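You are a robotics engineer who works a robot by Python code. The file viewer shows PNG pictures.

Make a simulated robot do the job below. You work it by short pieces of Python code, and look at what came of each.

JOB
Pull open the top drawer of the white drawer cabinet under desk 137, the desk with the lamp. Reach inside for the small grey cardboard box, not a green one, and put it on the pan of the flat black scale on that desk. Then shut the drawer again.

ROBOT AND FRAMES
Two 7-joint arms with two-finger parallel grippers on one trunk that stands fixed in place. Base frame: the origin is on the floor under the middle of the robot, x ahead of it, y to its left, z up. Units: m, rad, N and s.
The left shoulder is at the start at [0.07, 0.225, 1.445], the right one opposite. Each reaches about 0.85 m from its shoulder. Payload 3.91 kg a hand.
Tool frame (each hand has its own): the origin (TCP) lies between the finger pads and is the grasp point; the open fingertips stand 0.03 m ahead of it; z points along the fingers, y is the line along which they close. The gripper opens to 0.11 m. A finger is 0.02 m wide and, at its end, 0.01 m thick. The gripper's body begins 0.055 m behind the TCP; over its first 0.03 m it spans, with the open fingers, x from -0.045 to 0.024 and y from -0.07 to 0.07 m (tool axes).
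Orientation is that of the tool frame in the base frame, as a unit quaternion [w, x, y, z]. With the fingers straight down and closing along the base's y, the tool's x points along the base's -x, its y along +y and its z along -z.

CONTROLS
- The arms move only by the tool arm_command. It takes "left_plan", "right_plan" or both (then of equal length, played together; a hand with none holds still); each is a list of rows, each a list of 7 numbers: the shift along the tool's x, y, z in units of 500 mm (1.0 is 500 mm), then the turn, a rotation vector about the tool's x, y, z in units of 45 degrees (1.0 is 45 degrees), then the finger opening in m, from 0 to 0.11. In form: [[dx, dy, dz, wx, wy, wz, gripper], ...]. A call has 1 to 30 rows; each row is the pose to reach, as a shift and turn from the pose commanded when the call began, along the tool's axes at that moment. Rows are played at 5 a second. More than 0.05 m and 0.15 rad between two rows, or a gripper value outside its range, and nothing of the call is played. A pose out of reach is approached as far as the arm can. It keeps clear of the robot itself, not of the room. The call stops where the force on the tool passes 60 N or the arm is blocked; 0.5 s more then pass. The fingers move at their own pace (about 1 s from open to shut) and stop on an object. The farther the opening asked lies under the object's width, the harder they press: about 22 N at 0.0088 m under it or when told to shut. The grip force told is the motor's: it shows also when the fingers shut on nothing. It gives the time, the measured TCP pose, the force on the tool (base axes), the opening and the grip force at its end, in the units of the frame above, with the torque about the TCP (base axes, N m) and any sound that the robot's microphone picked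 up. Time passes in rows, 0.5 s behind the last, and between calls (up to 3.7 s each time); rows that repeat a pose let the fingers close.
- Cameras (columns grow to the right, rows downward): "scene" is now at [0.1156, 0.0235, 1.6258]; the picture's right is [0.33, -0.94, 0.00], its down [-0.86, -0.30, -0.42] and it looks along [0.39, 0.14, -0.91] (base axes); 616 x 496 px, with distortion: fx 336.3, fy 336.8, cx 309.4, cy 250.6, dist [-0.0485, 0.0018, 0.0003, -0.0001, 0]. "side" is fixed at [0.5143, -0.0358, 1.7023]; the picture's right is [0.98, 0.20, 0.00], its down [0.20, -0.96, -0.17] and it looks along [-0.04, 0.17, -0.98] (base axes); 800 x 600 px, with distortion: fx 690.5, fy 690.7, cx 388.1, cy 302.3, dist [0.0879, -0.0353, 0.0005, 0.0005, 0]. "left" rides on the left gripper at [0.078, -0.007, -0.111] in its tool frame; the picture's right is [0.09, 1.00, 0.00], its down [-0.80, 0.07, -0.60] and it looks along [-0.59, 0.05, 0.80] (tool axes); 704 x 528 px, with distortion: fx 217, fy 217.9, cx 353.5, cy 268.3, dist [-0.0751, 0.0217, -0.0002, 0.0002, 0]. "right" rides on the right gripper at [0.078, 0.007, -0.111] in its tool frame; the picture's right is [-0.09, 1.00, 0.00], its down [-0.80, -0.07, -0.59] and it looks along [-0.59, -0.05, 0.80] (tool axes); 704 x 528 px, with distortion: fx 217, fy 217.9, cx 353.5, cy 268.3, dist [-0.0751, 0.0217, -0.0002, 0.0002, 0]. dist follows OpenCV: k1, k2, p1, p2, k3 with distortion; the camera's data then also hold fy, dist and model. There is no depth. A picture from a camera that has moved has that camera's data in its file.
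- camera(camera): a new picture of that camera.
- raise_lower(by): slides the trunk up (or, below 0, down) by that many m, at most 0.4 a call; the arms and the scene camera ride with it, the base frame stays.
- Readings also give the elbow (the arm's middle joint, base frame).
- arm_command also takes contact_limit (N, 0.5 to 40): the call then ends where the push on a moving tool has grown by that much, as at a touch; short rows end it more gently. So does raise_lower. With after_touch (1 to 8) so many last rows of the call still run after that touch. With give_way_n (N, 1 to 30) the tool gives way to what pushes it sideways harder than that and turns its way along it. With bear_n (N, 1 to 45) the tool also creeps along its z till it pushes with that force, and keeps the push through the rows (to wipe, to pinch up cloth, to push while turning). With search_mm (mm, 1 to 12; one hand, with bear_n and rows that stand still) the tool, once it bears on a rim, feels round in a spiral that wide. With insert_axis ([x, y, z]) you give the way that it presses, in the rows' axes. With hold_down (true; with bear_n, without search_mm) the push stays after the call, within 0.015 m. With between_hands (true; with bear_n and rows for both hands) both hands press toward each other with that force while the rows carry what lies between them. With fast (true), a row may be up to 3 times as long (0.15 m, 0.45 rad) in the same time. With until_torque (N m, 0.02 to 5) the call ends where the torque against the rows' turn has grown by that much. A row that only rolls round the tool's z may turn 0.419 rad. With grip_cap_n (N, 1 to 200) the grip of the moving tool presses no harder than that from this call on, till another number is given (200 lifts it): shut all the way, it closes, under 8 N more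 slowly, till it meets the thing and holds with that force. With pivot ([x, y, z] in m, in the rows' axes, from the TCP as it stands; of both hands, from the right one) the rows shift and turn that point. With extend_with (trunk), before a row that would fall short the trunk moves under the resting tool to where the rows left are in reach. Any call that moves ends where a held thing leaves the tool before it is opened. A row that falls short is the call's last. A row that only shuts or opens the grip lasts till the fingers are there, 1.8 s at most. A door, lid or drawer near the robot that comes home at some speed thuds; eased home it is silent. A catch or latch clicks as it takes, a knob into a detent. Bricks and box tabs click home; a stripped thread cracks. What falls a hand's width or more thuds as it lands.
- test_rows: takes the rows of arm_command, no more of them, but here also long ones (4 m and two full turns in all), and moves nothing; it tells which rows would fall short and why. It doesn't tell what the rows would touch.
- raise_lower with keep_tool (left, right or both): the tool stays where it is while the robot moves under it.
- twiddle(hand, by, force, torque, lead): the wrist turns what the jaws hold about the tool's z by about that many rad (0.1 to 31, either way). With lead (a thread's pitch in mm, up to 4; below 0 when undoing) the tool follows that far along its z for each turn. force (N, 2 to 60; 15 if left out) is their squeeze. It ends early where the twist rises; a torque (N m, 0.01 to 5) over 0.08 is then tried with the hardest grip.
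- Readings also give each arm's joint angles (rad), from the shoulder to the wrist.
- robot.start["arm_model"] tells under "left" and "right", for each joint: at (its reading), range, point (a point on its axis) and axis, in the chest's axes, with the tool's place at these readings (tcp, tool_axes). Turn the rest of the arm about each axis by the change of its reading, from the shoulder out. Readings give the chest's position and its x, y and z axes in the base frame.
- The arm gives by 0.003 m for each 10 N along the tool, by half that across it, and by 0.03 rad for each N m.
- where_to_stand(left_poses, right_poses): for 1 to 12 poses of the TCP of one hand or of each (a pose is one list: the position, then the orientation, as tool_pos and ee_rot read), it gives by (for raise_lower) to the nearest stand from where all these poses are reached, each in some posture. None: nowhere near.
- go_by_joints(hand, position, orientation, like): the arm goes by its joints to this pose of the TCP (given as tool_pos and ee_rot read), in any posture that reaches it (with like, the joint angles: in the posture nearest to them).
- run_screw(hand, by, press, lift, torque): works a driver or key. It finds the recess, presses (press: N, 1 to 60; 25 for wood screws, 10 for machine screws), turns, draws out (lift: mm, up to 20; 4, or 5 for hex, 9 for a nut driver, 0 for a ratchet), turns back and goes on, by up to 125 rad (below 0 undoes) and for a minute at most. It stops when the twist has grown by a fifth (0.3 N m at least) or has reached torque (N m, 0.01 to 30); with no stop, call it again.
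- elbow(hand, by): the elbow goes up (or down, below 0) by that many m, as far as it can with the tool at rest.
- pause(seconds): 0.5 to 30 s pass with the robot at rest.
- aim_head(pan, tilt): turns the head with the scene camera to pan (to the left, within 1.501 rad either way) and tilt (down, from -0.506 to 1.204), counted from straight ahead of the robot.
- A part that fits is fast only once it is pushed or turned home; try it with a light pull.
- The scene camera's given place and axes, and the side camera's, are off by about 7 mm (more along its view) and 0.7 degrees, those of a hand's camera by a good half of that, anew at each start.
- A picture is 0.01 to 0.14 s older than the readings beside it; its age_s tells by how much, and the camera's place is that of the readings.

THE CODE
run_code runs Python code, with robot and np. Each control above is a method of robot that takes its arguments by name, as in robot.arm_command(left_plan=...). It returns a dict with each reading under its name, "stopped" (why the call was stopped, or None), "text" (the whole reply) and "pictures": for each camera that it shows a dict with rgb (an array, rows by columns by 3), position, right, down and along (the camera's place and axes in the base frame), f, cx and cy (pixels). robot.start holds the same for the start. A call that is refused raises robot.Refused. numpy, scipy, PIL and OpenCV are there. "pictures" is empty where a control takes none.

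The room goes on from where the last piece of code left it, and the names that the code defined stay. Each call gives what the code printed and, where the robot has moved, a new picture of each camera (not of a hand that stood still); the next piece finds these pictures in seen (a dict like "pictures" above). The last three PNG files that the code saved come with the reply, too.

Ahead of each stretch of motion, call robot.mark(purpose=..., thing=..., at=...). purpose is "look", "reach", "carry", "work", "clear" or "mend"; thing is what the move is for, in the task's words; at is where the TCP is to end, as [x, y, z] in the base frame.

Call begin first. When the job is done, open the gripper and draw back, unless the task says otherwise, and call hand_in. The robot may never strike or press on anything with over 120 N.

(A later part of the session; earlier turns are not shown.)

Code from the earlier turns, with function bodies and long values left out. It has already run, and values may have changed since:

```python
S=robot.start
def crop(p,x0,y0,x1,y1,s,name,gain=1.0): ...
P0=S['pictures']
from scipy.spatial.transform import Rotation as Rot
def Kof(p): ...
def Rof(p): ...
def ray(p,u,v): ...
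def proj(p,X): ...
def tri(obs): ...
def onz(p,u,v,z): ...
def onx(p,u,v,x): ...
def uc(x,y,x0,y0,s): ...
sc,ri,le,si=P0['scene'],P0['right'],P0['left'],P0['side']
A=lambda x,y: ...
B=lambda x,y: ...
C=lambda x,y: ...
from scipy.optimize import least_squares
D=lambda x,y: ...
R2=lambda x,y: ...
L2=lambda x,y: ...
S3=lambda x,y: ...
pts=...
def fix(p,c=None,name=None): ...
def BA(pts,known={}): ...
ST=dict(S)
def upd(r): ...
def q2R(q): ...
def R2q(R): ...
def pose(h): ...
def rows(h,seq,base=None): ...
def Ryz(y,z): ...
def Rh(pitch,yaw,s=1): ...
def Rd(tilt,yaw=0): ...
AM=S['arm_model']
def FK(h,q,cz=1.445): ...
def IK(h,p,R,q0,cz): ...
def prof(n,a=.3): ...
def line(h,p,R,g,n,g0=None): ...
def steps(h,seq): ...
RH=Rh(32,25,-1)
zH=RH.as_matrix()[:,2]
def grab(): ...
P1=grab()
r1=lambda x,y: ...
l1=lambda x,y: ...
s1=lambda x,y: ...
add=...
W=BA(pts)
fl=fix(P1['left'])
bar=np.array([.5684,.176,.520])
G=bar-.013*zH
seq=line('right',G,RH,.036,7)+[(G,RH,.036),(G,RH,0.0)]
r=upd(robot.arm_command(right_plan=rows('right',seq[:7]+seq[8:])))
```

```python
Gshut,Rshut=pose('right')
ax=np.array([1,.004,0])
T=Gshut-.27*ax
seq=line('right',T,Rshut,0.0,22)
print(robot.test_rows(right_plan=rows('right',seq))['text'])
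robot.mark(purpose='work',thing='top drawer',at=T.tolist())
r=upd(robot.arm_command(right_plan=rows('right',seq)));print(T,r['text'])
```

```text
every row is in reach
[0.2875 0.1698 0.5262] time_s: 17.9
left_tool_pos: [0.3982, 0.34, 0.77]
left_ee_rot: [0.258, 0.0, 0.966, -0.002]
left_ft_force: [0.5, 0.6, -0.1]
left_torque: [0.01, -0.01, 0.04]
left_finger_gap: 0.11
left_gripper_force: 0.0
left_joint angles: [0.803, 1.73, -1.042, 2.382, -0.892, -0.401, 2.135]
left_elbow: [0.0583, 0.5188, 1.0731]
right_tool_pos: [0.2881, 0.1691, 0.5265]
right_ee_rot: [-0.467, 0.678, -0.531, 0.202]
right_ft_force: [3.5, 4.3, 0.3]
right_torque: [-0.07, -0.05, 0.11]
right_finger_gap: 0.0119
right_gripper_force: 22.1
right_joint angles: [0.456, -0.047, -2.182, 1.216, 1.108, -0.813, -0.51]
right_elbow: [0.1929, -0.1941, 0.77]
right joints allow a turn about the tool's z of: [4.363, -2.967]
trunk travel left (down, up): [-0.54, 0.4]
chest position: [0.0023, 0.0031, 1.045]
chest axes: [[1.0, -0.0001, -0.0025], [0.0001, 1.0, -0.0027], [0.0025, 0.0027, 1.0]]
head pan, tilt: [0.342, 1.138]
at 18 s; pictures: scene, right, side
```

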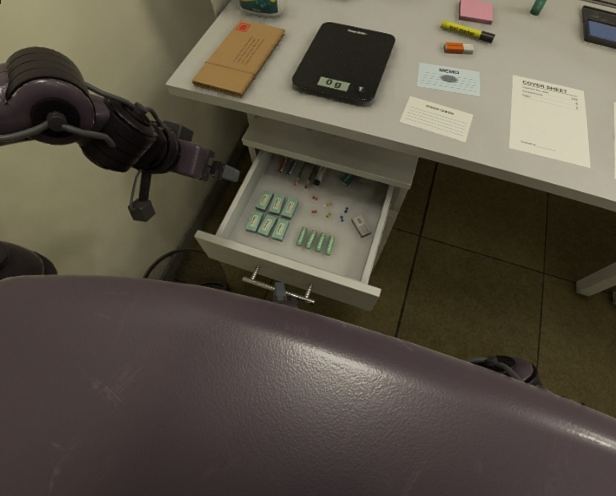

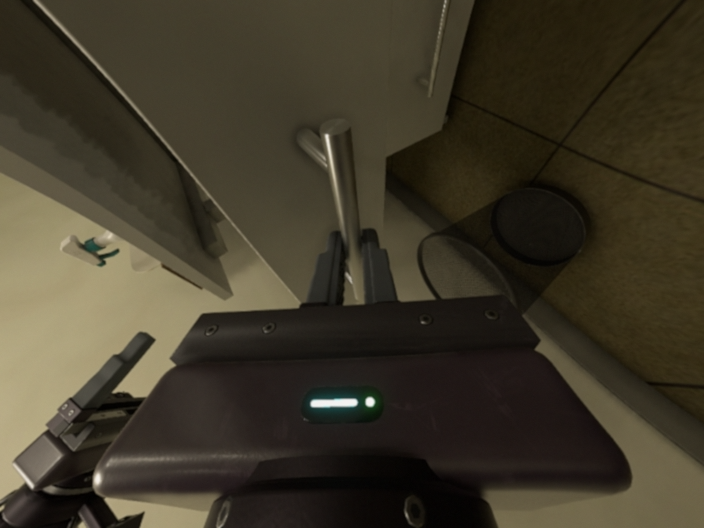

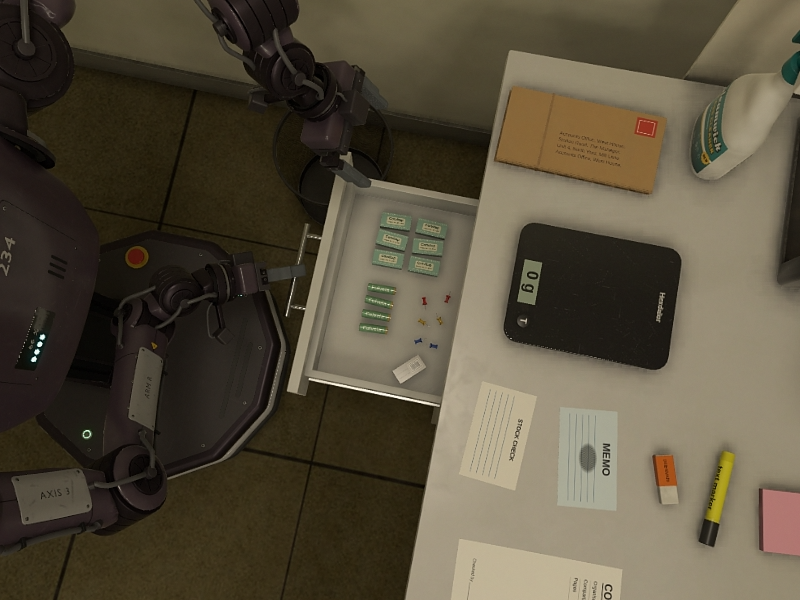

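```python
P2=grab()
P2['left']=dict(robot.camera(camera='left')['pictures']['left'],name='left')
crop(P2['side'],350,310,470,430,8,'a.png',1.6)
crop(P2['scene'],270,150,410,290,7,'b.png',1.6)
crop(P2['left'],100,0,450,300,3,'c.png',1.5)
```

```text
at 18 s; pictures: a.png, b.png, c.png
```

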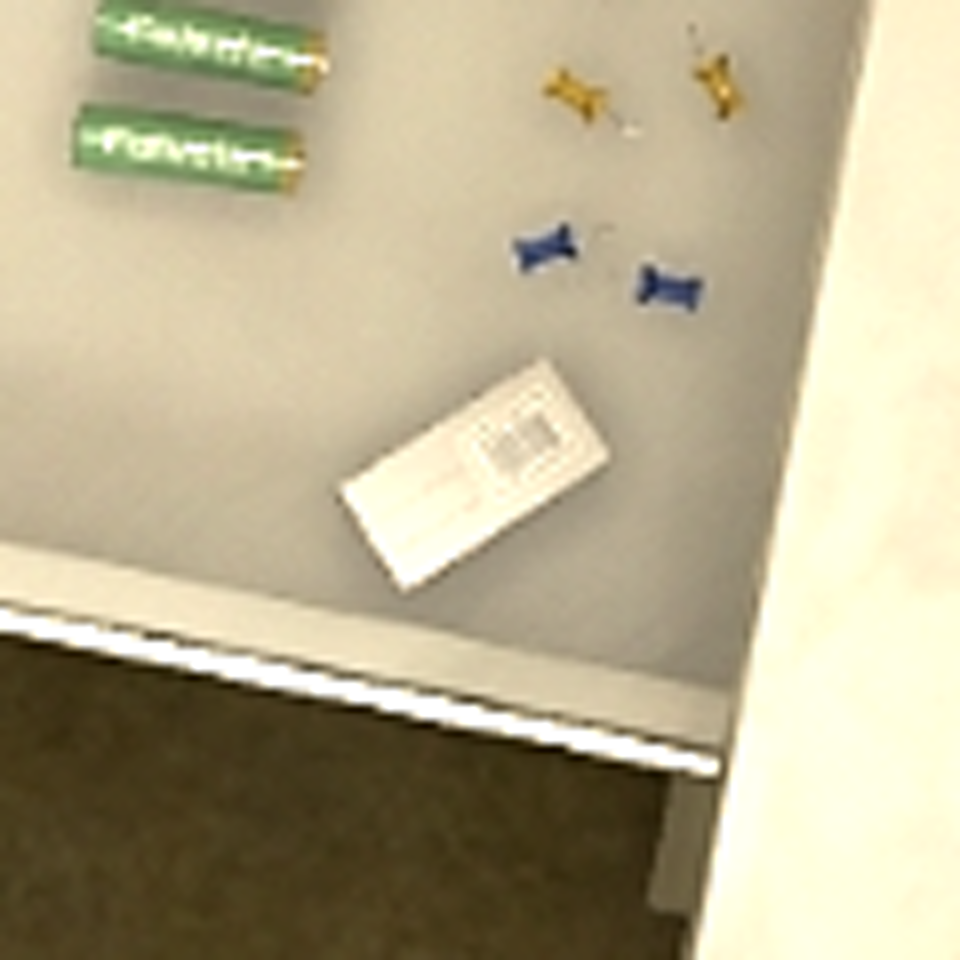

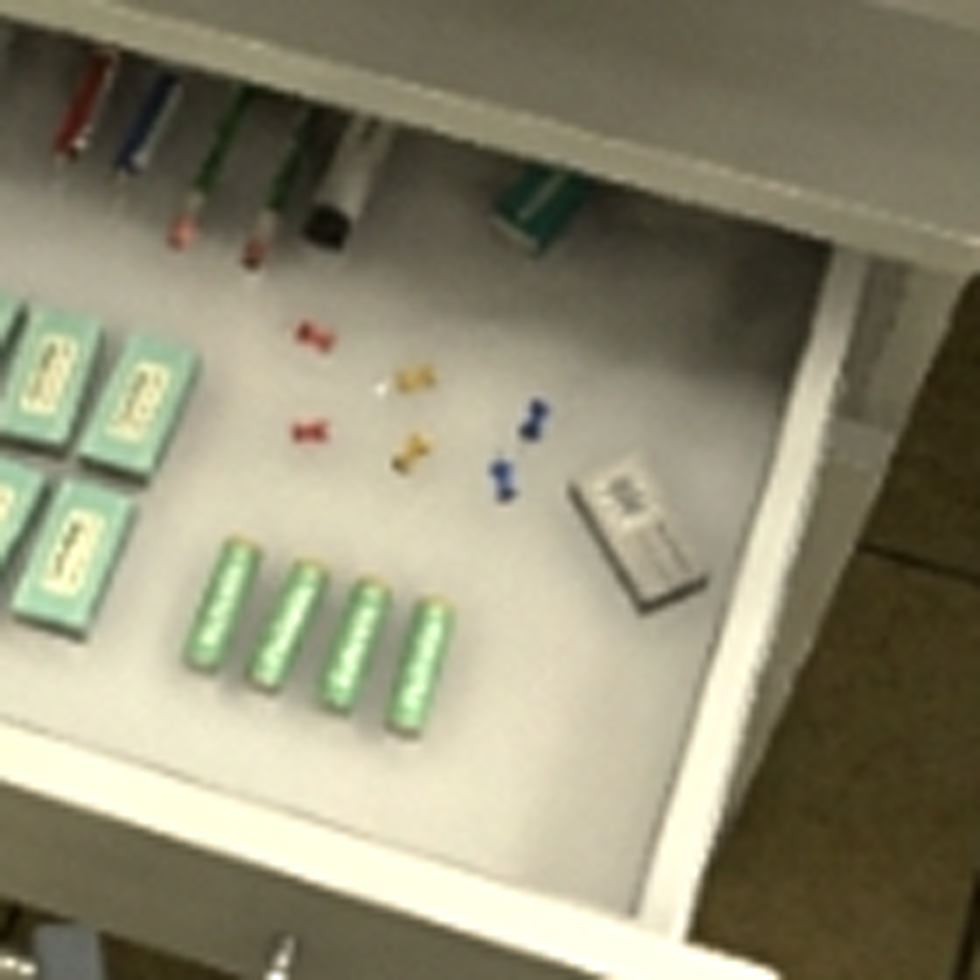

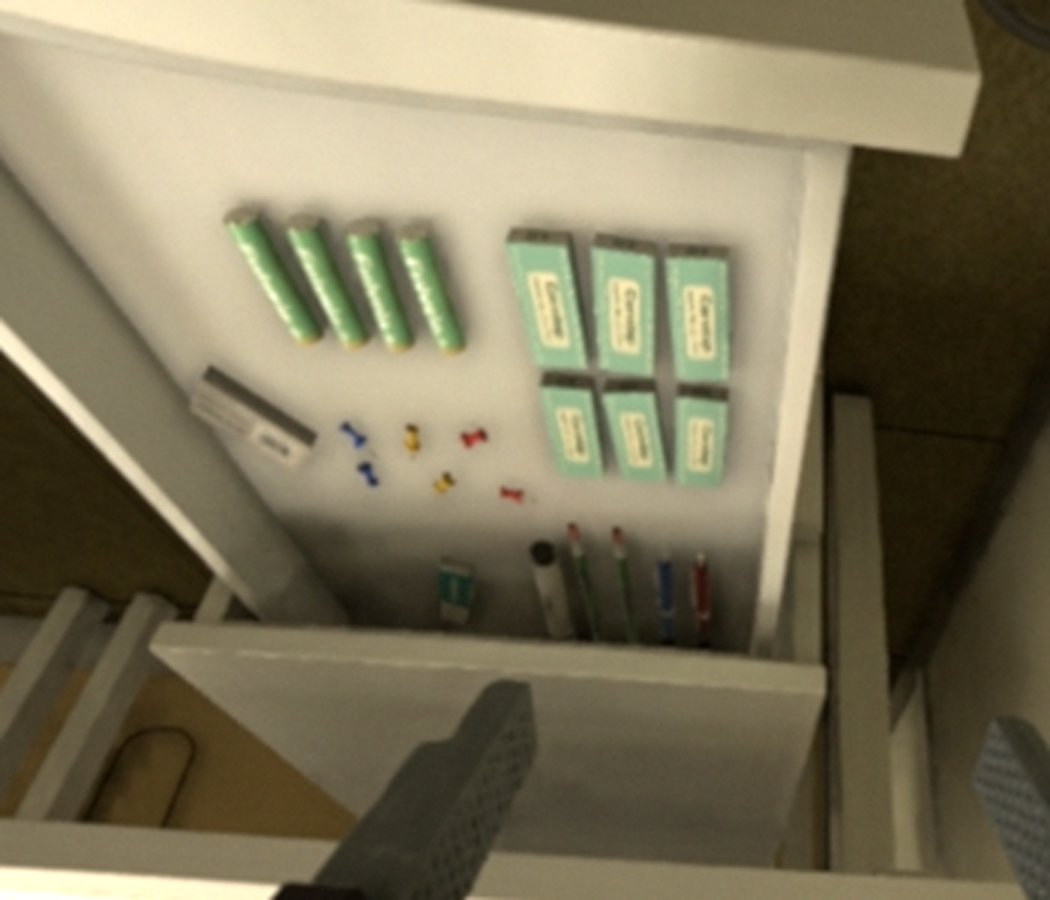

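```python
d2=lambda x,y:(P2['side'],*uc(x,y,350,310,8));s2=lambda x,y:(P2['scene'],*uc(x,y,270,150,7));l2=lambda x,y:(P2['left'],*uc(x,y,100,0,3))
F=lambda o:(fix(o[0]),o[1],o[2])
def T_(*o): return tri([F(a) for a in o])
bx={'far left':[d2(545,357),s2(573,478),l2(297,468)],'far right':[d2(611,455),s2(637,453)],'near right':[d2(406,593),s2(706,574)],'near left':[d2(338,490),s2(646,601)]}
print(T_(d2(545,357),s2(573,478)),proj(fix(P2['left']),T_(d2(545,357),s2(573,478))[0]))
for k,v in bx.items():
    X=T_(*v[:2]);print(k,X,(proj(fix(P2['left']),X[0])[0]-[100,0]+.5)*3-.5)
print('blue1',T_(d2(546,249),s2(503,481),l2(353,435)))
print('blue2',T_(d2(671,288),s2(535,420),l2(368,474)))
print('yel1',T_(d2(576,95),s2(411,453),l2(412,439)))
print('yel2',T_(d2(720,88),s2(415,378),l2(444,483)))
crop(P2['left'],140,100,240,180,10,'a.png',1.5)
crop(P2['side'],280,340,460,440,6,'b.png',1.1)
crop(P2['scene'],335,175,415,315,8,'c.png',1.3)
```

```text
(array([0.536 , 0.0762, 0.5091]), [[0.1, -0.3], [0.2, 0.1]]) [[199.8324 150.3251]]
far left (array([0.536 , 0.0762, 0.5091]), [[0.1, -0.3], [0.2, 0.1]]) [300.4972 451.9752]
far right (array([0.554 , 0.0581, 0.5078]), [[0.0, -0.1], [0.1, 0.0]]) [287.9562 475.1824]
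near right (array([0.5167, 0.0214, 0.5051]), [[0.2, -0.7], [0.5, 0.2]]) [183.7545 408.8791]
near left (array([0.4979, 0.039 , 0.5088]), [[0.0, -0.2], [0.1, 0.1]]) [188.2126 381.3126]
blue1 (array([0.5335, 0.1013, 0.495 ]), [[1.1, -0.3], [-0.3, 0.4], [-1.0, -0.2]])
blue2 (array([0.5615, 0.098 , 0.4946]), [[0.7, -0.1], [-0.3, 0.5], [-0.6, 0.2]])
yel1 (array([0.5333, 0.136 , 0.4956]), [[1.0, -0.3], [-0.3, 0.4], [-1.0, -0.2]])
yel2 (array([0.5638, 0.1441, 0.4953]), [[0.9, -0.4], [-0.2, 0.5], [-0.7, 0.1]])
at 18 s; pictures: a.png, b.png, c.png
```

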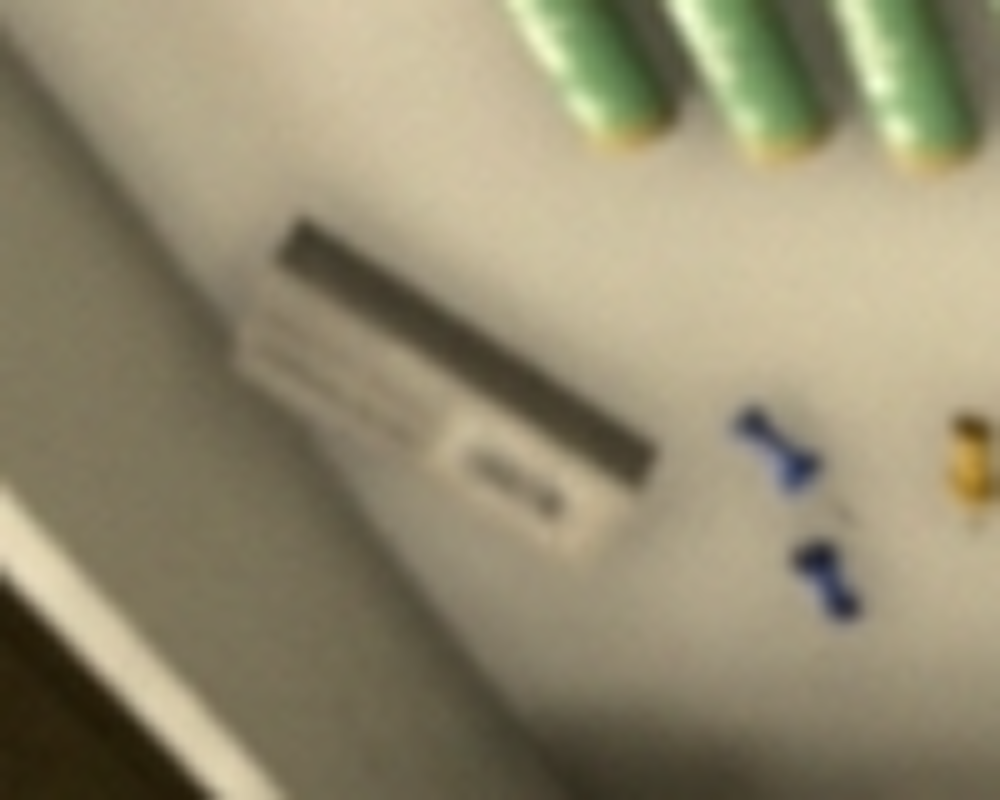

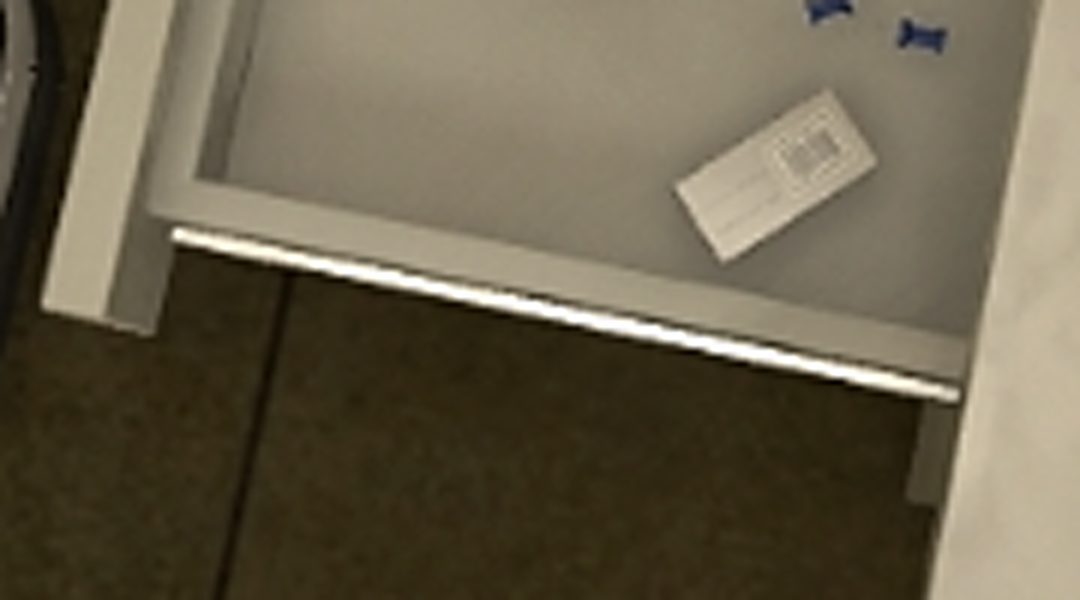

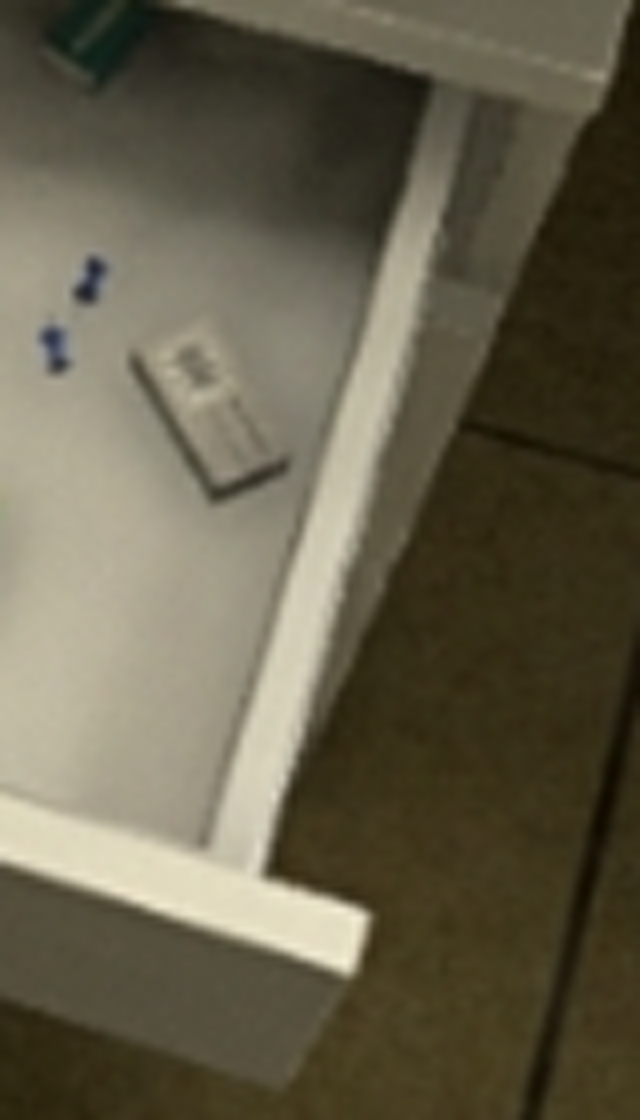

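```python
l3=lambda x,y:(P2['left'],*uc(x,y,140,100,10));d3=lambda x,y:(P2['side'],*uc(x,y,280,340,6));s3=lambda x,y:(P2['scene'],*uc(x,y,335,175,8))
pts['bFL']=[d2(545,357),s2(573,478),l3(640,495)]
pts['bFR']=[d2(611,455),s2(637,453),l3(585,565)]
pts['bNR']=[d2(406,593),s2(706,574),l3(228,355)]
pts['bNL']=[d2(338,490),s2(646,601),l3(272,263)]
pts['blue1']=[d2(546,249),s2(503,481),l2(353,435)];pts['blue2']=[d2(671,288),s2(535,420),l2(368,474)]
pts['yel1']=[d2(576,95),s2(411,453),l2(412,439)];pts['yel2']=[d2(720,88),s2(415,378),l2(444,483)]
import io,contextlib
with contextlib.redirect_stdout(io.StringIO()): W=BA(pts)
for k in ['h1L','h1R','disp','logo','bFL','bFR','bNR','bNL','blue1','blue2','yel1']: print(k,T_(*pts[k]))
def zunder(o,X):
    p,u,v=F(o);a,d=ray(p,u,v);t=((X-a)[:2]@d[:2])/(d[:2]@d[:2]);return a+t*d
print('bottom',zunder(l3(303,215),W['bNL']),zunder(l3(272,263),W['bNL']),zunder(l3(661,448),W['bFL']),zunder(l3(640,495),W['bFL']))
def ony(p,u,v,y):
    o,d=ray(p,u,v);return o+d*(y-o[1])/d[1]
wi=[onz(*F(d3(*xy)),.545) for xy in [(196,179),(965,338),(150,212),(960,380)]];print(wi)
print('wall top',ony(*F(l3(0,485)),wi[1][1]),ony(*F(l3(285,800)),wi[1][1]),'wall bottom',ony(*F(l3(130,205)),wi[1][1]),ony(*F(l3(450,610)),wi[1][1]))
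print('front top',T_(d3(42,308),s3(353,976)),T_(d3(105,322),s3(372,915)))
for uv in [(509,50),(445,385),(408,598)]: print('desk edge',onz(fix(si),*uv,.754))
```

```text
h1L (array([0.5679, 0.2635, 0.5194]), [[0.0, -0.2], [-0.1, -0.4], [-0.3, -0.0], [-0.4, -0.0], [0.2, 0.0], [0.6, -0.3], [0.3, -0.6]])
h1R (array([0.5702, 0.0939, 0.52  ]), [[-0.2, 0.2], [-0.1, 0.1], [0.6, -0.3], [-0.5, 0.7], [-1.8, -1.5], [0.3, 0.6], [0.0, -0.1]])
disp (array([0.6627, 0.1795, 0.7685]), [[0.1, 0.0], [0.1, 0.2], [0.1, -0.1], [-0.1, -0.1]])
logo (array([0.8388, 0.1804, 0.7685]), [[0.2, 0.1], [-0.1, -0.2], [-0.0, -0.1]])
bFL (array([0.5381, 0.0781, 0.5022]), [[0.6, -0.3], [-0.1, 0.3], [-0.5, -0.1]])
bFR (array([0.5556, 0.0595, 0.5014]), [[0.1, 0.1], [-0.2, 0.4], [0.1, 0.5]])
bNR (array([0.5174, 0.0224, 0.5017]), [[-0.1, -0.5], [0.5, 0.2], [0.4, 0.2]])
bNL (array([0.4998, 0.0406, 0.5021]), [[0.5, -0.1], [-0.1, 0.2], [-0.6, -0.2]])
blue1 (array([0.5337, 0.102 , 0.4944]), [[0.5, -0.2], [-0.1, 0.2], [-0.5, -0.2]])
blue2 (array([0.5617, 0.0986, 0.494 ]), [[0.2, 0.1], [-0.2, 0.2], [-0.1, 0.2]])
yel1 (array([0.5335, 0.1366, 0.4949]), [[0.5, -0.2], [-0.1, 0.2], [-0.5, -0.1]])
bottom [0.5004 0.0409 0.4895] [0.5004 0.0409 0.5017] [0.5385 0.0783 0.4897] [0.5387 0.0785 0.5016]
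[array([0.3691, 0.0129, 0.545 ]), array([0.5866, 0.0131, 0.545 ]), array([0.3586, 0.0015, 0.545 ]), array([0.5874, 0.0016, 0.545 ])]
wall top [0.5077 0.0131 0.5467] [0.5697 0.0131 0.5467] wall bottom [0.5012 0.0131 0.4895] [0.5808 0.0131 0.4857]
front top (array([ 0.3399, -0.0302,  0.5739]), [[0.0, -0.1], [0.1, 0.0]]) (array([ 0.3572, -0.0306,  0.5734]), [[0.0, -0.0], [0.0, -0.0]])
desk edge [0.5756 0.5165 0.754 ]
desk edge [0.5771 0.019  0.754 ]
desk edge [ 0.5805 -0.2551  0.754 ]
at 18 s; pictures: none, as the robot has not moved
```

```python
crop(P0['right'],410,210,570,370,6,'a.png',2.2)
crop(P1['left'],40,30,250,200,5,'b.png',2.2)
crop(P2['side'],200,0,420,200,5,'c.png',2.2)
```

```text
at 18 s; pictures: a.png, b.png, c.png
```

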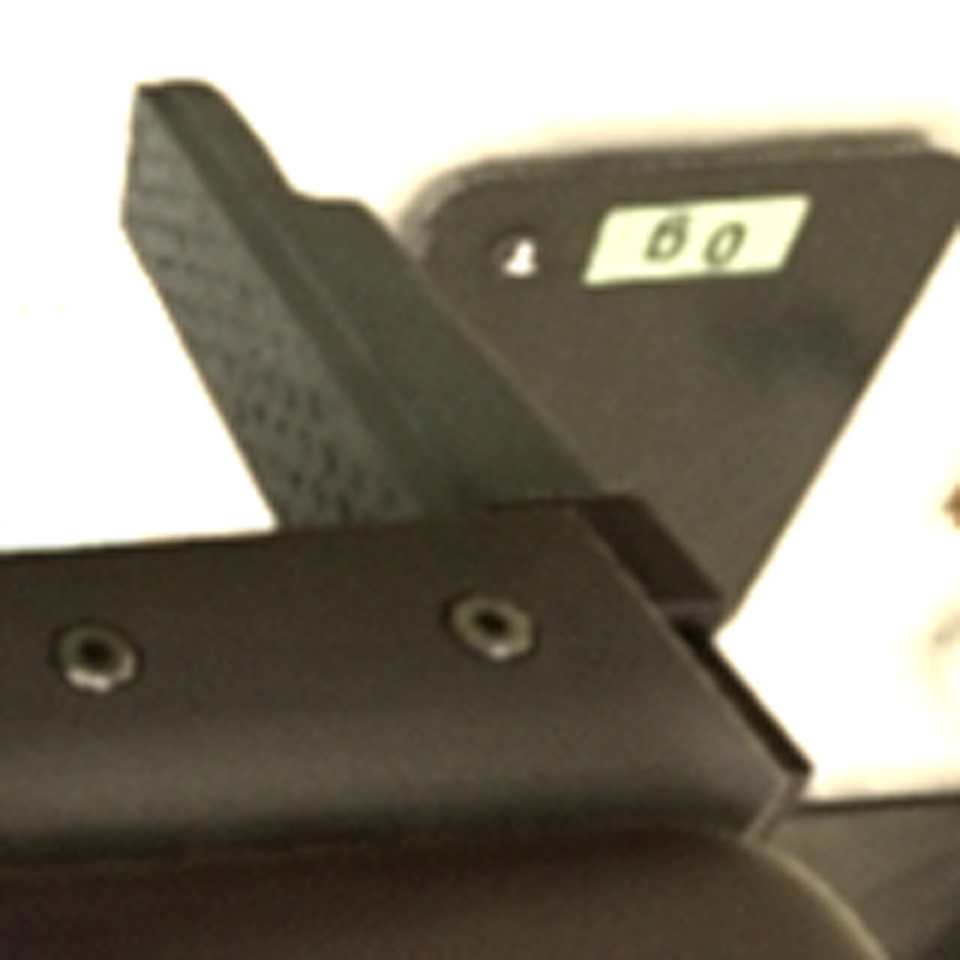

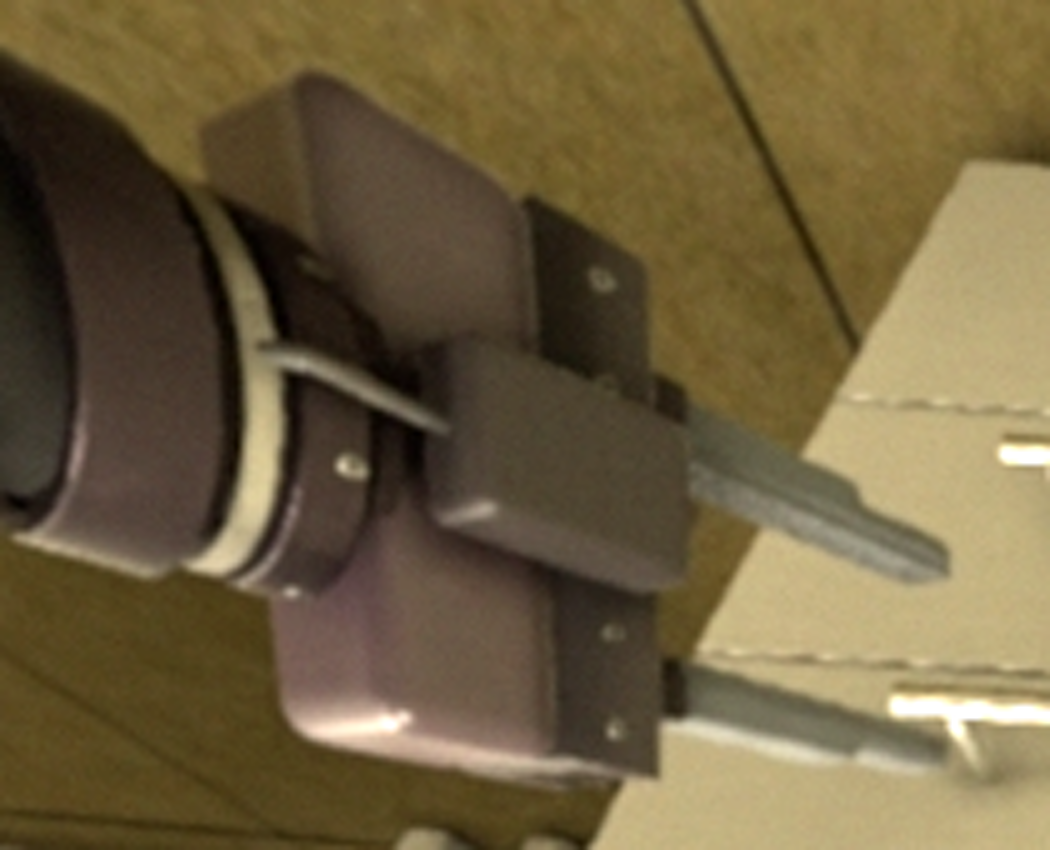

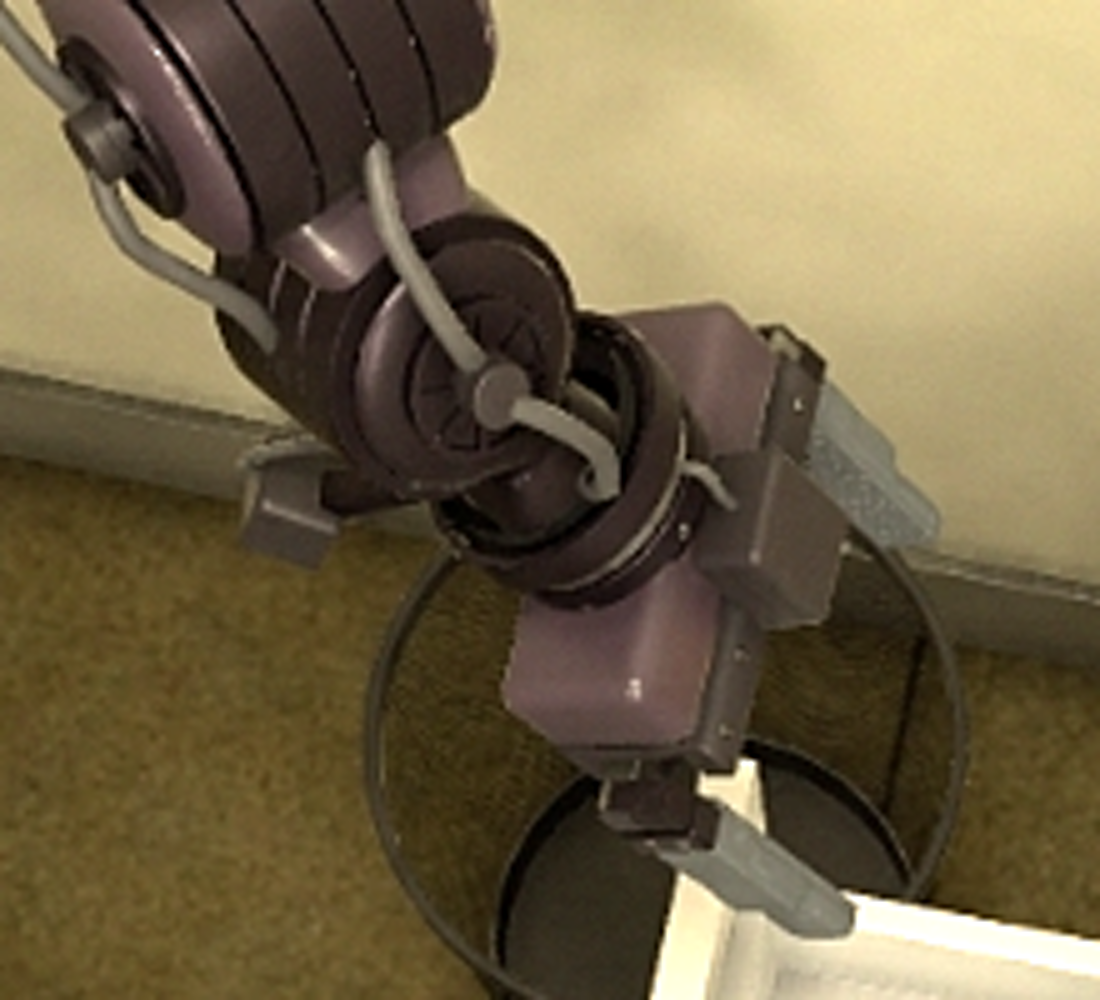

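```python
pr,Rr=np.array(S['right_tool_pos']),q2R(S['right_ee_rot'])
for nm,xy in [('tip in',(137,88)),('tip out',(212,84)),('step in',(295,192)),('step out',(365,203)),('base out',(602,492)),('base in',(425,512)),('carr',(638,494))]:
    o,d=ray(*F((ri,*uc(*xy,410,210,6))));o=Rr.inv().apply(o-pr);d=Rr.inv().apply(d)
    print(nm,o+d*(.01-o[0])/d[0])
cs=np.array([W[k] for k in('bFL','bFR','bNR','bNL')]);bc=cs.mean(0);u=(cs[0]+cs[1]-cs[2]-cs[3]);u[2]=0;yawb=np.degrees(np.arctan2(u[1],u[0]));print(bc,yawb,np.linalg.norm(u)/2);u/=np.linalg.norm(u)
def boxpts(x,y,z,n=9): return np.array(np.meshgrid(np.linspace(*x,n),np.linspace(*y,n),np.linspace(*z,n*3))).reshape(3,-1).T
def handpts(g):
    o={}
    o['fing']=np.vstack([boxpts((-.01,.01),(s*g/2,s*(g/2+t)),z) for s in(1,-1) for t,z in((.01,(.005,.03)),(.016,(-.055,.005)))])
    o['body']=np.vstack([boxpts((-.024,.024),(-.07,.07),(-.115,-.055),15),boxpts((-.045,0),(-.022,.022),(-.1,-.055)),boxpts((-.045,.045),(-.045,.045),(-.24,-.115)),boxpts((.065,.1),(-.025,.01),(-.135,-.1))])
    return o
OB={'wall':([.357,.001,.47],[.9,.013,.547]),'front':([.338,-.03,.46],[.358,.386,.579]),'cab':([.608,-.03,.579],[1.1,.387,.6]),'cabside':([.62,-.03,0],[1.1,-.012,.6]),'desk':([.576,-1,.722],[1.4,.52,.754])}
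def clear(p,R,g):
    out={}
    for k,X in handpts(g).items():
        X=R.apply(X)+p
        for n,(a,b) in OB.items():
            d=np.linalg.norm(np.maximum(0,np.maximum(np.array(a)-X,X-np.array(b))),axis=1).min()
            if d<.04: out[k+'-'+n]=round(float(d),4)
    return out
def grasp(t,off,yaw=None,zf=.4895,gap=.0015):
    R=Rd(t,yawb if yaw is None else yaw);tip=np.array([*(bc+off*u)[:2],zf+gap+.01*abs(np.sin(np.radians(t)))])
    return tip-.03*R.as_matrix()[:,2],R
for t in (0,5,10,15,20):
  for off in (0,.008,.012):
    p,R=grasp(t,off);print(t,off,p,clear(p,R,.038))
```

```text
tip in [0.01   0.0533 0.0288]
tip out [0.01   0.0619 0.0285]
step in [0.01   0.0617 0.0033]
step out [0.01   0.0675 0.0004]
base out [ 0.01    0.0671 -0.0414]
base in [ 0.01    0.0536 -0.0421]
carr [ 0.01    0.0695 -0.0419]
[0.5278 0.05   0.5016] 44.55986178201724 0.053422495185807106
0 0 [0.5278 0.05   0.521 ] {'fing-wall': 0.0051, 'body-wall': 0.029, 'body-cab': 0.014, 'body-cabside': 0.0389, 'body-desk': 0.0}
0 0.008 [0.5335 0.0556 0.521 ] {'fing-wall': 0.0107, 'body-wall': 0.029, 'body-cab': 0.0083, 'body-cabside': 0.0389, 'body-desk': 0.0}
0 0.012 [0.5364 0.0584 0.521 ] {'fing-wall': 0.0135, 'body-wall': 0.029, 'body-cab': 0.0054, 'body-cabside': 0.0389, 'body-desk': 0.0}
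5 0 [0.526  0.0482 0.5218] {'fing-wall': 0.0017, 'body-wall': 0.0275, 'body-cab': 0.0193, 'body-cabside': 0.0393, 'body-desk': 0.0}
5 0.008 [0.5317 0.0538 0.5218] {'fing-wall': 0.0073, 'body-wall': 0.0275, 'body-cab': 0.0136, 'body-cabside': 0.0389, 'body-desk': 0.0}
5 0.012 [0.5345 0.0566 0.5218] {'fing-wall': 0.0101, 'body-wall': 0.0275, 'body-cab': 0.0108, 'body-cabside': 0.0389, 'body-desk': 0.0}
10 0 [0.5241 0.0464 0.5223] {'fing-wall': 0.0, 'body-wall': 0.0253, 'body-cab': 0.0247, 'body-desk': 0.0128}
10 0.008 [0.5298 0.052  0.5223] {'fing-wall': 0.0038, 'body-wall': 0.0253, 'body-cab': 0.019, 'body-cabside': 0.0392, 'body-desk': 0.0074}
10 0.012 [0.5327 0.0548 0.5223] {'fing-wall': 0.0066, 'body-wall': 0.0253, 'body-cab': 0.0162, 'body-cabside': 0.0389, 'body-desk': 0.0045}
15 0 [0.5223 0.0446 0.5226] {'fing-wall': 0.0, 'body-wall': 0.0225, 'body-cab': 0.0302, 'body-desk': 0.0266}
15 0.008 [0.528  0.0502 0.5226] {'fing-wall': 0.0005, 'body-wall': 0.0225, 'body-cab': 0.0245, 'body-desk': 0.021}
15 0.012 [0.5308 0.053  0.5226] {'fing-wall': 0.0033, 'body-wall': 0.0225, 'body-cab': 0.0217, 'body-cabside': 0.0399, 'body-desk': 0.0182}
20 0 [0.5205 0.0428 0.5226] {'fing-wall': 0.0, 'body-wall': 0.0191, 'body-cab': 0.0357}
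20 0.008 [0.5262 0.0484 0.5226] {'fing-wall': 0.0, 'body-wall': 0.0191, 'body-cab': 0.03, 'body-desk': 0.0347}
20 0.012 [0.5291 0.0512 0.5226] {'fing-wall': 0.0, 'body-wall': 0.0191, 'body-cab': 0.0272, 'body-desk': 0.0319}
at 18 s; pictures: none, as the robot has not moved
```

```python
def grasp2(bc,u,t,off,roll,zf,gap=.0015):
    yaw=np.degrees(np.arctan2(u[1],u[0]))
    R=Rot.from_rotvec(-np.radians(roll)*u)*Rd(t,yaw);tip=np.array([*(bc+off*u)[:2],zf+gap+.01*abs(np.sin(np.radians(t)))+.028*abs(np.sin(np.radians(roll)))])
    return tip-.03*R.as_matrix()[:,2],R
pr,Rr=pose('right')
T=pr-.045*np.array([1,0,0])
print(robot.test_rows(right_plan=rows('right',line('right',T,Rr,0,9)))['text'])
for t in (10,12,14):
    p,R=grasp2(bc-[.045,0,0],u,t,.011,2,.4895);print(t,p,R.as_matrix()[:,2],clear(p+[.045,0,0],R,.038))
    Rp=Rd(t,0);pp=np.array([.75+.011,.183,.769+.004])-.03*Rp.as_matrix()[:,2]
    seq=[(p-.11*R.as_matrix()[:,2],R,.04),(p,R,.04),(p+[-.01,.01,.12],R,0),(np.array([.5,.12,.83]),Rd(t,20),0),(np.array([.62,.16,.86]),Rd(t,8),0),(pp+[0,0,.04],Rp,0),(pp,Rp,0)]
    print(robot.test_rows(left_plan=rows('left',seq))['text'])
    q=np.array(ST['left_joint angles'])
    for p_,R_,g in seq:
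        q,e=IK('left',np.array(p_),R_,q,1.045);print('  ',p_,q.round(2),round(e,3),FK('left',q,1.045)[2][3].round(2))
```

```text
every row is in reach
10 [0.4862 0.0548 0.5232] [ 0.1478  0.0974 -0.9842] {'fing-wall': 0.0075, 'body-wall': 0.0273, 'body-cab': 0.0191, 'body-desk': 0.0102}
left hand would fall short: row 1, 2, 4, 5, 6 (row 1: joint 5, 7 at its end (1 is at the shoulder); short by 0.179 m and 0.454 rad; another posture of the arm reaches the last pose; with extend_with the robot looks for a place from which the rows are in reach)
   [0.47   0.0441 0.6315] [ 0.2  -0.03 -0.44  1.62 -0.54 -1.75  1.74] 0.001 [0.15 0.21 0.76]
   [0.4862 0.0548 0.5232] [ 0.29  0.08 -0.59  1.3  -0.42 -1.41  1.76] 0.0 [0.17 0.24 0.76]
   [0.4762 0.0648 0.6432] [ 0.19 -0.01 -0.4   1.67 -0.45 -1.77  1.62] 0.0 [0.14 0.21 0.75]
   [0.5  0.12 0.83] [ 0.35  0.   -0.31  1.93 -0.   -2.01  0.65] 0.477 [0.19 0.22 0.77]
   [0.62 0.16 0.86] [ 0.77 -0.06 -0.13  1.44 -0.   -2.01  0.28] 0.131 [0.29 0.2  0.84]
   [0.7558 0.183  0.8425] [ 1.32 -0.05 -0.03  0.41 -0.05 -1.56  0.11] 0.002 [0.37 0.21 0.99]
   [0.7558 0.183  0.8025] [ 1.29 -0.05 -0.03  0.35 -0.04 -1.47  0.1 ] 0.0 [0.36 0.21 0.98]
12 [0.4855 0.0541 0.5234] [ 0.1721  0.1216 -0.9776] {'fing-wall': 0.0062, 'body-wall': 0.0261, 'body-cab': 0.0213, 'body-desk': 0.0158}
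left hand would fall short: row 1, 2, 3, 4, 5, 6, 7 (row 1: joint 5, 7 at its end (1 is at the shoulder); short by 0.187 m and 0.454 rad; another posture of the arm reaches the last pose; with extend_with the robot looks for a place from which the rows are in reach)
   [0.4666 0.0407 0.6309] [ 0.21  0.   -0.49  1.63 -0.53 -1.74  1.79] 0.001 [0.15 0.22 0.76]
   [0.4855 0.0541 0.5234] [ 0.3   0.11 -0.65  1.31 -0.41 -1.4   1.81] 0.0 [0.17 0.25 0.76]
   [0.4755 0.0641 0.6434] [ 0.2   0.02 -0.44  1.68 -0.45 -1.76  1.65] 0.0 [0.15 0.22 0.75]
   [0.5  0.12 0.83] [ 0.35  0.02 -0.33  1.95 -0.   -2.01  0.66] 0.416 [0.19 0.22 0.77]
   [0.62 0.16 0.86] [ 0.75 -0.05 -0.14  1.47 -0.   -2.01  0.28] 0.069 [0.29 0.21 0.84]
   [0.7548 0.183  0.8423] [ 1.25 -0.05 -0.03  0.54 -0.06 -1.58  0.12] 0.001 [0.36 0.21 0.97]
   [0.7548 0.183  0.8023] [ 1.21 -0.05 -0.04  0.5  -0.06 -1.5   0.12] 0.0 [0.36 0.21 0.96]
14 [0.4848 0.0534 0.5235] [ 0.1961  0.1456 -0.9697] {'fing-wall': 0.0049, 'body-wall': 0.0248, 'body-cab': 0.0235, 'body-desk': 0.021}
left hand would fall short: row 1, 2, 3, 4, 5, 6, 7 (row 1: joint 5, 7 at its end (1 is at the shoulder); short by 0.191 m and 0.471 rad; another posture of the arm reaches the last pose; with extend_with the robot looks for a place from which the rows are in reach)
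   [0.4632 0.0374 0.6302] [ 0.22  0.03 -0.55  1.64 -0.52 -1.74  1.83] 0.001 [0.15 0.22 0.76]
   [0.4848 0.0534 0.5235] [ 0.32  0.13 -0.71  1.31 -0.4  -1.4   1.85] 0.0 [0.18 0.25 0.77]
   [0.4748 0.0634 0.6435] [ 0.21  0.05 -0.49  1.68 -0.44 -1.76  1.69] 0.0 [0.15 0.23 0.76]
   [0.5  0.12 0.83] [ 0.35  0.04 -0.34  1.97 -0.   -2.01  0.68] 0.356 [0.19 0.23 0.77]
   [0.62 0.16 0.86] [ 0.73 -0.05 -0.14  1.51 -0.02 -2.01  0.3 ] 0.004 [0.29 0.21 0.84]
   [0.7537 0.183  0.8421] [ 1.19 -0.05 -0.03  0.63 -0.08 -1.59  0.14] 0.001 [0.36 0.21 0.95]
   [0.7537 0.183  0.8021] [ 1.15 -0.04 -0.04  0.6  -0.07 -1.51  0.14] 0.0 [0.35 0.21 0.94]
at 18 s; pictures: scene, side
```

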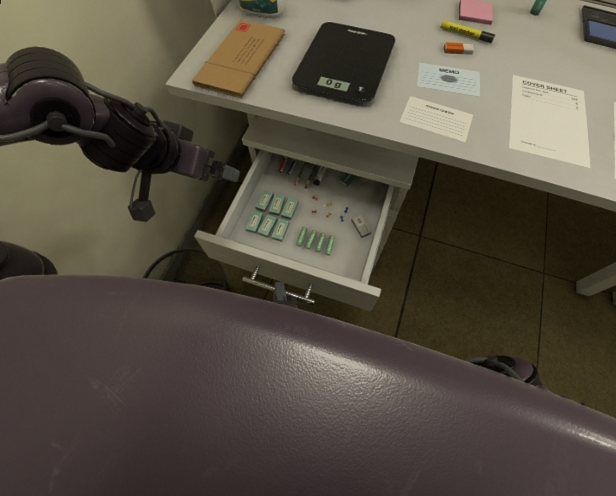

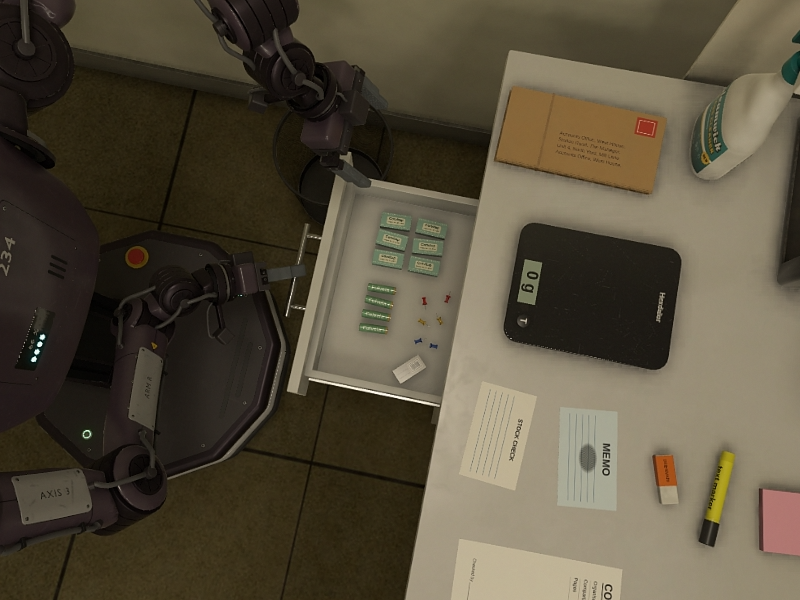

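```python
def swivel(h,q,cz=1.045):
    _,_,P=FK(h,q,cz);s,e,w=P[1],P[3],P[5];a=(w-s)/np.linalg.norm(w-s)
    d=np.array([0,0,-1.]);d-=a*(a@d);d/=np.linalg.norm(d);o=np.cross(a,d)*(1 if h=='left' else -1)
    return np.arctan2((e-s)@o,(e-s)@d)
def IKs(h,p,R,sw,q0,cz=1.045):
    def f(q):
        a,b,_=FK(h,q,cz);return np.r_[(a-p)*10,(b*R.inv()).as_rotvec()*3,swivel(h,q,cz)-sw]
    o=least_squares(f,q0,method='lm');return o.x,np.linalg.norm(o.fun)
rgL=np.array(AM['left']['range'])
def marg(q): m=np.minimum(q-rgL[:,0],rgL[:,1]-q);return round(m.min(),2),int(m.argmin())+1
print('now',np.degrees(swivel('left',ST['left_joint angles'])))
t=11
p,R=grasp2(bc-[.045,0,0],u,t,.011,2,.4895);z=R.as_matrix()[:,2]
Rp=Rd(t,0);pp=np.array([.75+.011,.183,.769+.004])-.03*Rp.as_matrix()[:,2]
for nm,p_,R_,q in [('grasp',p,R,[0.3,0.11,-0.65,1.31,-0.41,-1.4,1.81]),('+.04',p-.04*z,R,[0.73,0.32,-1.39,1.18,-0.66,-0.82,2.5]),('+.08',p-.08*z,R,[0.73,0.32,-1.39,1.18,-0.66,-0.82,2.5]),('place',pp,Rp,[1.65,0.27,-1.87,0.74,-0.98,0,2.11]),('place+.03',pp+[-.02,0,.03],Rp,[1.65,0.27,-1.87,0.74,-0.98,0,2.11])]:
    print(nm);q=np.array(q)
    for sw in (140,120,100,80,60,45,30,15,0):
        q,e=IKs('left',p_,R_,np.radians(sw),q);print('  ',sw,q.round(2),round(e,3),marg(q),FK('left',q,1.045)[2][3].round(2))
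```

```text
now 104.64142887563024
grasp
   140 [ 1.45 -0.04 -2.44  1.24 -0.79 -0.04  3.74] 0.0 (np.float64(-0.74), 7) [0.37 0.2  1.  ]
   120 [ 1.29  0.11 -2.11  1.19 -0.98 -0.25  3.5 ] 0.0 (np.float64(-0.5), 7) [0.36 0.24 0.95]
   100 [ 1.1   0.19 -1.77  1.15 -1.1  -0.49  3.28] 0.0 (np.float64(-0.28), 7) [0.33 0.26 0.91]
   80 [ 0.91  0.23 -1.43  1.12 -1.17 -0.75  3.06] 0.0 (np.float64(-0.06), 7) [0.31 0.27 0.86]
   60 [ 0.71  0.21 -1.09  1.12 -1.16 -1.    2.82] 0.0 (np.float64(0.18), 7) [0.27 0.27 0.83]
   45 [ 0.56  0.18 -0.87  1.16 -1.08 -1.18  2.59] 0.0 (np.float64(0.39), 5) [0.24 0.26 0.8 ]
   30 [ 0.41  0.14 -0.69  1.23 -0.82 -1.33  2.22] 0.0 (np.float64(0.54), 2) [0.2  0.25 0.78]
   15 [ 0.25  0.07 -0.62  1.33 -0.12 -1.42  1.5 ] 0.0 (np.float64(0.47), 2) [0.16 0.23 0.76]
   0 [ 0.21 -0.09 -0.61  1.25  0.72 -1.36  0.68] 0.0 (np.float64(0.31), 2) [0.15 0.19 0.76]
+.04
   140 [ 1.57 -0.02 -2.42  1.38 -0.83 -0.03  3.81] 0.0 (np.float64(-0.81), 7) [0.37 0.21 1.03]
   120 [ 1.39  0.13 -2.1   1.33 -1.04 -0.24  3.59] 0.0 (np.float64(-0.58), 7) [0.36 0.25 0.98]
   100 [ 1.18  0.23 -1.76  1.28 -1.2  -0.48  3.39] 0.0 (np.float64(-0.39), 7) [0.34 0.27 0.93]
   80 [ 0.96  0.25 -1.41  1.24 -1.32 -0.74  3.21] 0.0 (np.float64(-0.21), 7) [0.31 0.28 0.88]
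   60 [ 0.75  0.22 -1.07  1.22 -1.38 -1.02  3.03] 0.0 (np.float64(-0.03), 7) [0.28 0.27 0.83]
   45 [ 0.6   0.16 -0.83  1.22 -1.38 -1.22  2.86] 0.0 (np.float64(0.09), 5) [0.25 0.26 0.81]
   30 [ 0.46  0.1  -0.62  1.27 -1.24 -1.4   2.58] 0.0 (np.float64(0.22), 5) [0.22 0.24 0.78]
   15 [ 0.25  0.07 -0.56  1.44 -0.42 -1.53  1.75] 0.0 (np.float64(0.48), 2) [0.16 0.24 0.76]
   0 [ 0.26 -0.12 -0.69  1.3   1.14 -1.45  0.34] 0.0 (np.float64(0.29), 2) [0.16 0.18 0.76]
+.08
   140 [ 1.67  0.   -2.38  1.5  -0.87 -0.01  3.86] 0.0 (np.float64(-0.86), 7) [0.37 0.21 1.06]
   120 [ 1.48  0.16 -2.08  1.45 -1.11 -0.22  3.66] 0.0 (np.float64(-0.66), 7) [0.37 0.25 1.01]
   100 [ 1.25  0.25 -1.74  1.39 -1.3  -0.46  3.5 ] 0.0 (np.float64(-0.5), 7) [0.35 0.28 0.95]
   80 [ 1.01  0.26 -1.39  1.34 -1.46 -0.72  3.36] 0.0 (np.float64(-0.36), 7) [0.32 0.28 0.89]
   60 [ 0.8   0.2  -1.05  1.29 -1.6  -1.    3.24] 0.0 (np.float64(-0.24), 7) [0.29 0.27 0.84]
   45 [ 0.66  0.12 -0.81  1.26 -1.69 -1.22  3.16] 0.0 (np.float64(-0.23), 5) [0.26 0.25 0.82]
   30 [ 0.55  0.01 -0.58  1.22 -1.8  -1.44  3.1 ] 0.0 (np.float64(-0.33), 5) [0.24 0.22 0.8 ]
   15 [ 0.53 -0.15 -0.34  1.08 -2.1  -1.7   3.25] 0.01 (np.float64(-0.63), 5) [0.23 0.17 0.8 ]
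   0 [ 0.4  -0.23 -0.15  1.19 -1.85 -1.87  2.84] 0.0 (np.float64(-0.38), 5) [0.2  0.15 0.78]
place
   140 [ 1.62  0.11 -1.76  0.39 -1.28  0.12  1.89] 0.404 (np.float64(0.19), 5) [0.37 0.24 1.06]
   120 [ 1.45 -0.   -0.13  0.08 -0.5  -1.3   0.53] 0.0 (np.float64(0.05), 4) [0.37 0.22 1.03]
   100 [ 1.43 -0.   -0.13  0.12 -0.5  -1.32  0.53] 0.0 (np.float64(0.08), 4) [0.37 0.22 1.02]
   80 [ 1.41  0.   -0.12  0.15 -0.5  -1.34  0.53] 0.0 (np.float64(0.12), 4) [0.37 0.22 1.02]
   60 [ 1.39  0.   -0.1   0.19 -0.49 -1.36  0.52] 0.0 (np.float64(0.16), 4) [0.37 0.22 1.01]
   45 [ 1.36 -0.   -0.09  0.24 -0.47 -1.39  0.5 ] 0.0 (np.float64(0.2), 4) [0.37 0.22 1.  ]
   30 [ 1.33 -0.01 -0.07  0.3  -0.42 -1.42  0.45] 0.0 (np.float64(0.26), 4) [0.37 0.22 0.99]
   15 [ 1.28 -0.02 -0.05  0.38 -0.29 -1.46  0.33] 0.0 (np.float64(0.35), 4) [0.36 0.22 0.98]
   0 [ 1.25 -0.06 -0.03  0.44  0.02 -1.49  0.05] 0.0 (np.float64(0.34), 2) [0.36 0.21 0.97]
place+.03
   140 [ 1.55  0.03 -0.29  0.   -0.96 -1.21  0.96] 0.0 (np.float64(-0.03), 4) [0.37 0.23 1.06]
   120 [ 1.52  0.04 -0.26  0.08 -0.98 -1.26  0.98] 0.0 (np.float64(0.04), 4) [0.37 0.23 1.05]
   100 [ 1.48  0.05 -0.22  0.14 -0.98 -1.3   0.98] 0.0 (np.float64(0.1), 4) [0.37 0.23 1.04]
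   80 [ 1.45  0.05 -0.18  0.2  -0.97 -1.35  0.97] 0.0 (np.float64(0.16), 4) [0.37 0.24 1.03]
   60 [ 1.4   0.05 -0.12  0.27 -0.95 -1.41  0.94] 0.0 (np.float64(0.23), 4) [0.37 0.24 1.01]
   45 [ 1.36  0.04 -0.08  0.34 -0.92 -1.46  0.91] 0.0 (np.float64(0.3), 4) [0.37 0.24 1.  ]
   30 [ 1.3   0.03 -0.02  0.43 -0.84 -1.53  0.83] 0.0 (np.float64(0.4), 4) [0.36 0.23 0.99]
   15 [ 1.22 -0.    0.03  0.57 -0.66 -1.61  0.65] 0.0 (np.float64(0.4), 6) [0.36 0.22 0.96]
   0 [ 1.13 -0.06 -0.05  0.73  0.06 -1.67  0.02] 0.0 (np.float64(0.34), 6) [0.35 0.21 0.94]
at 18 s; pictures: none, as the robot has not moved
```

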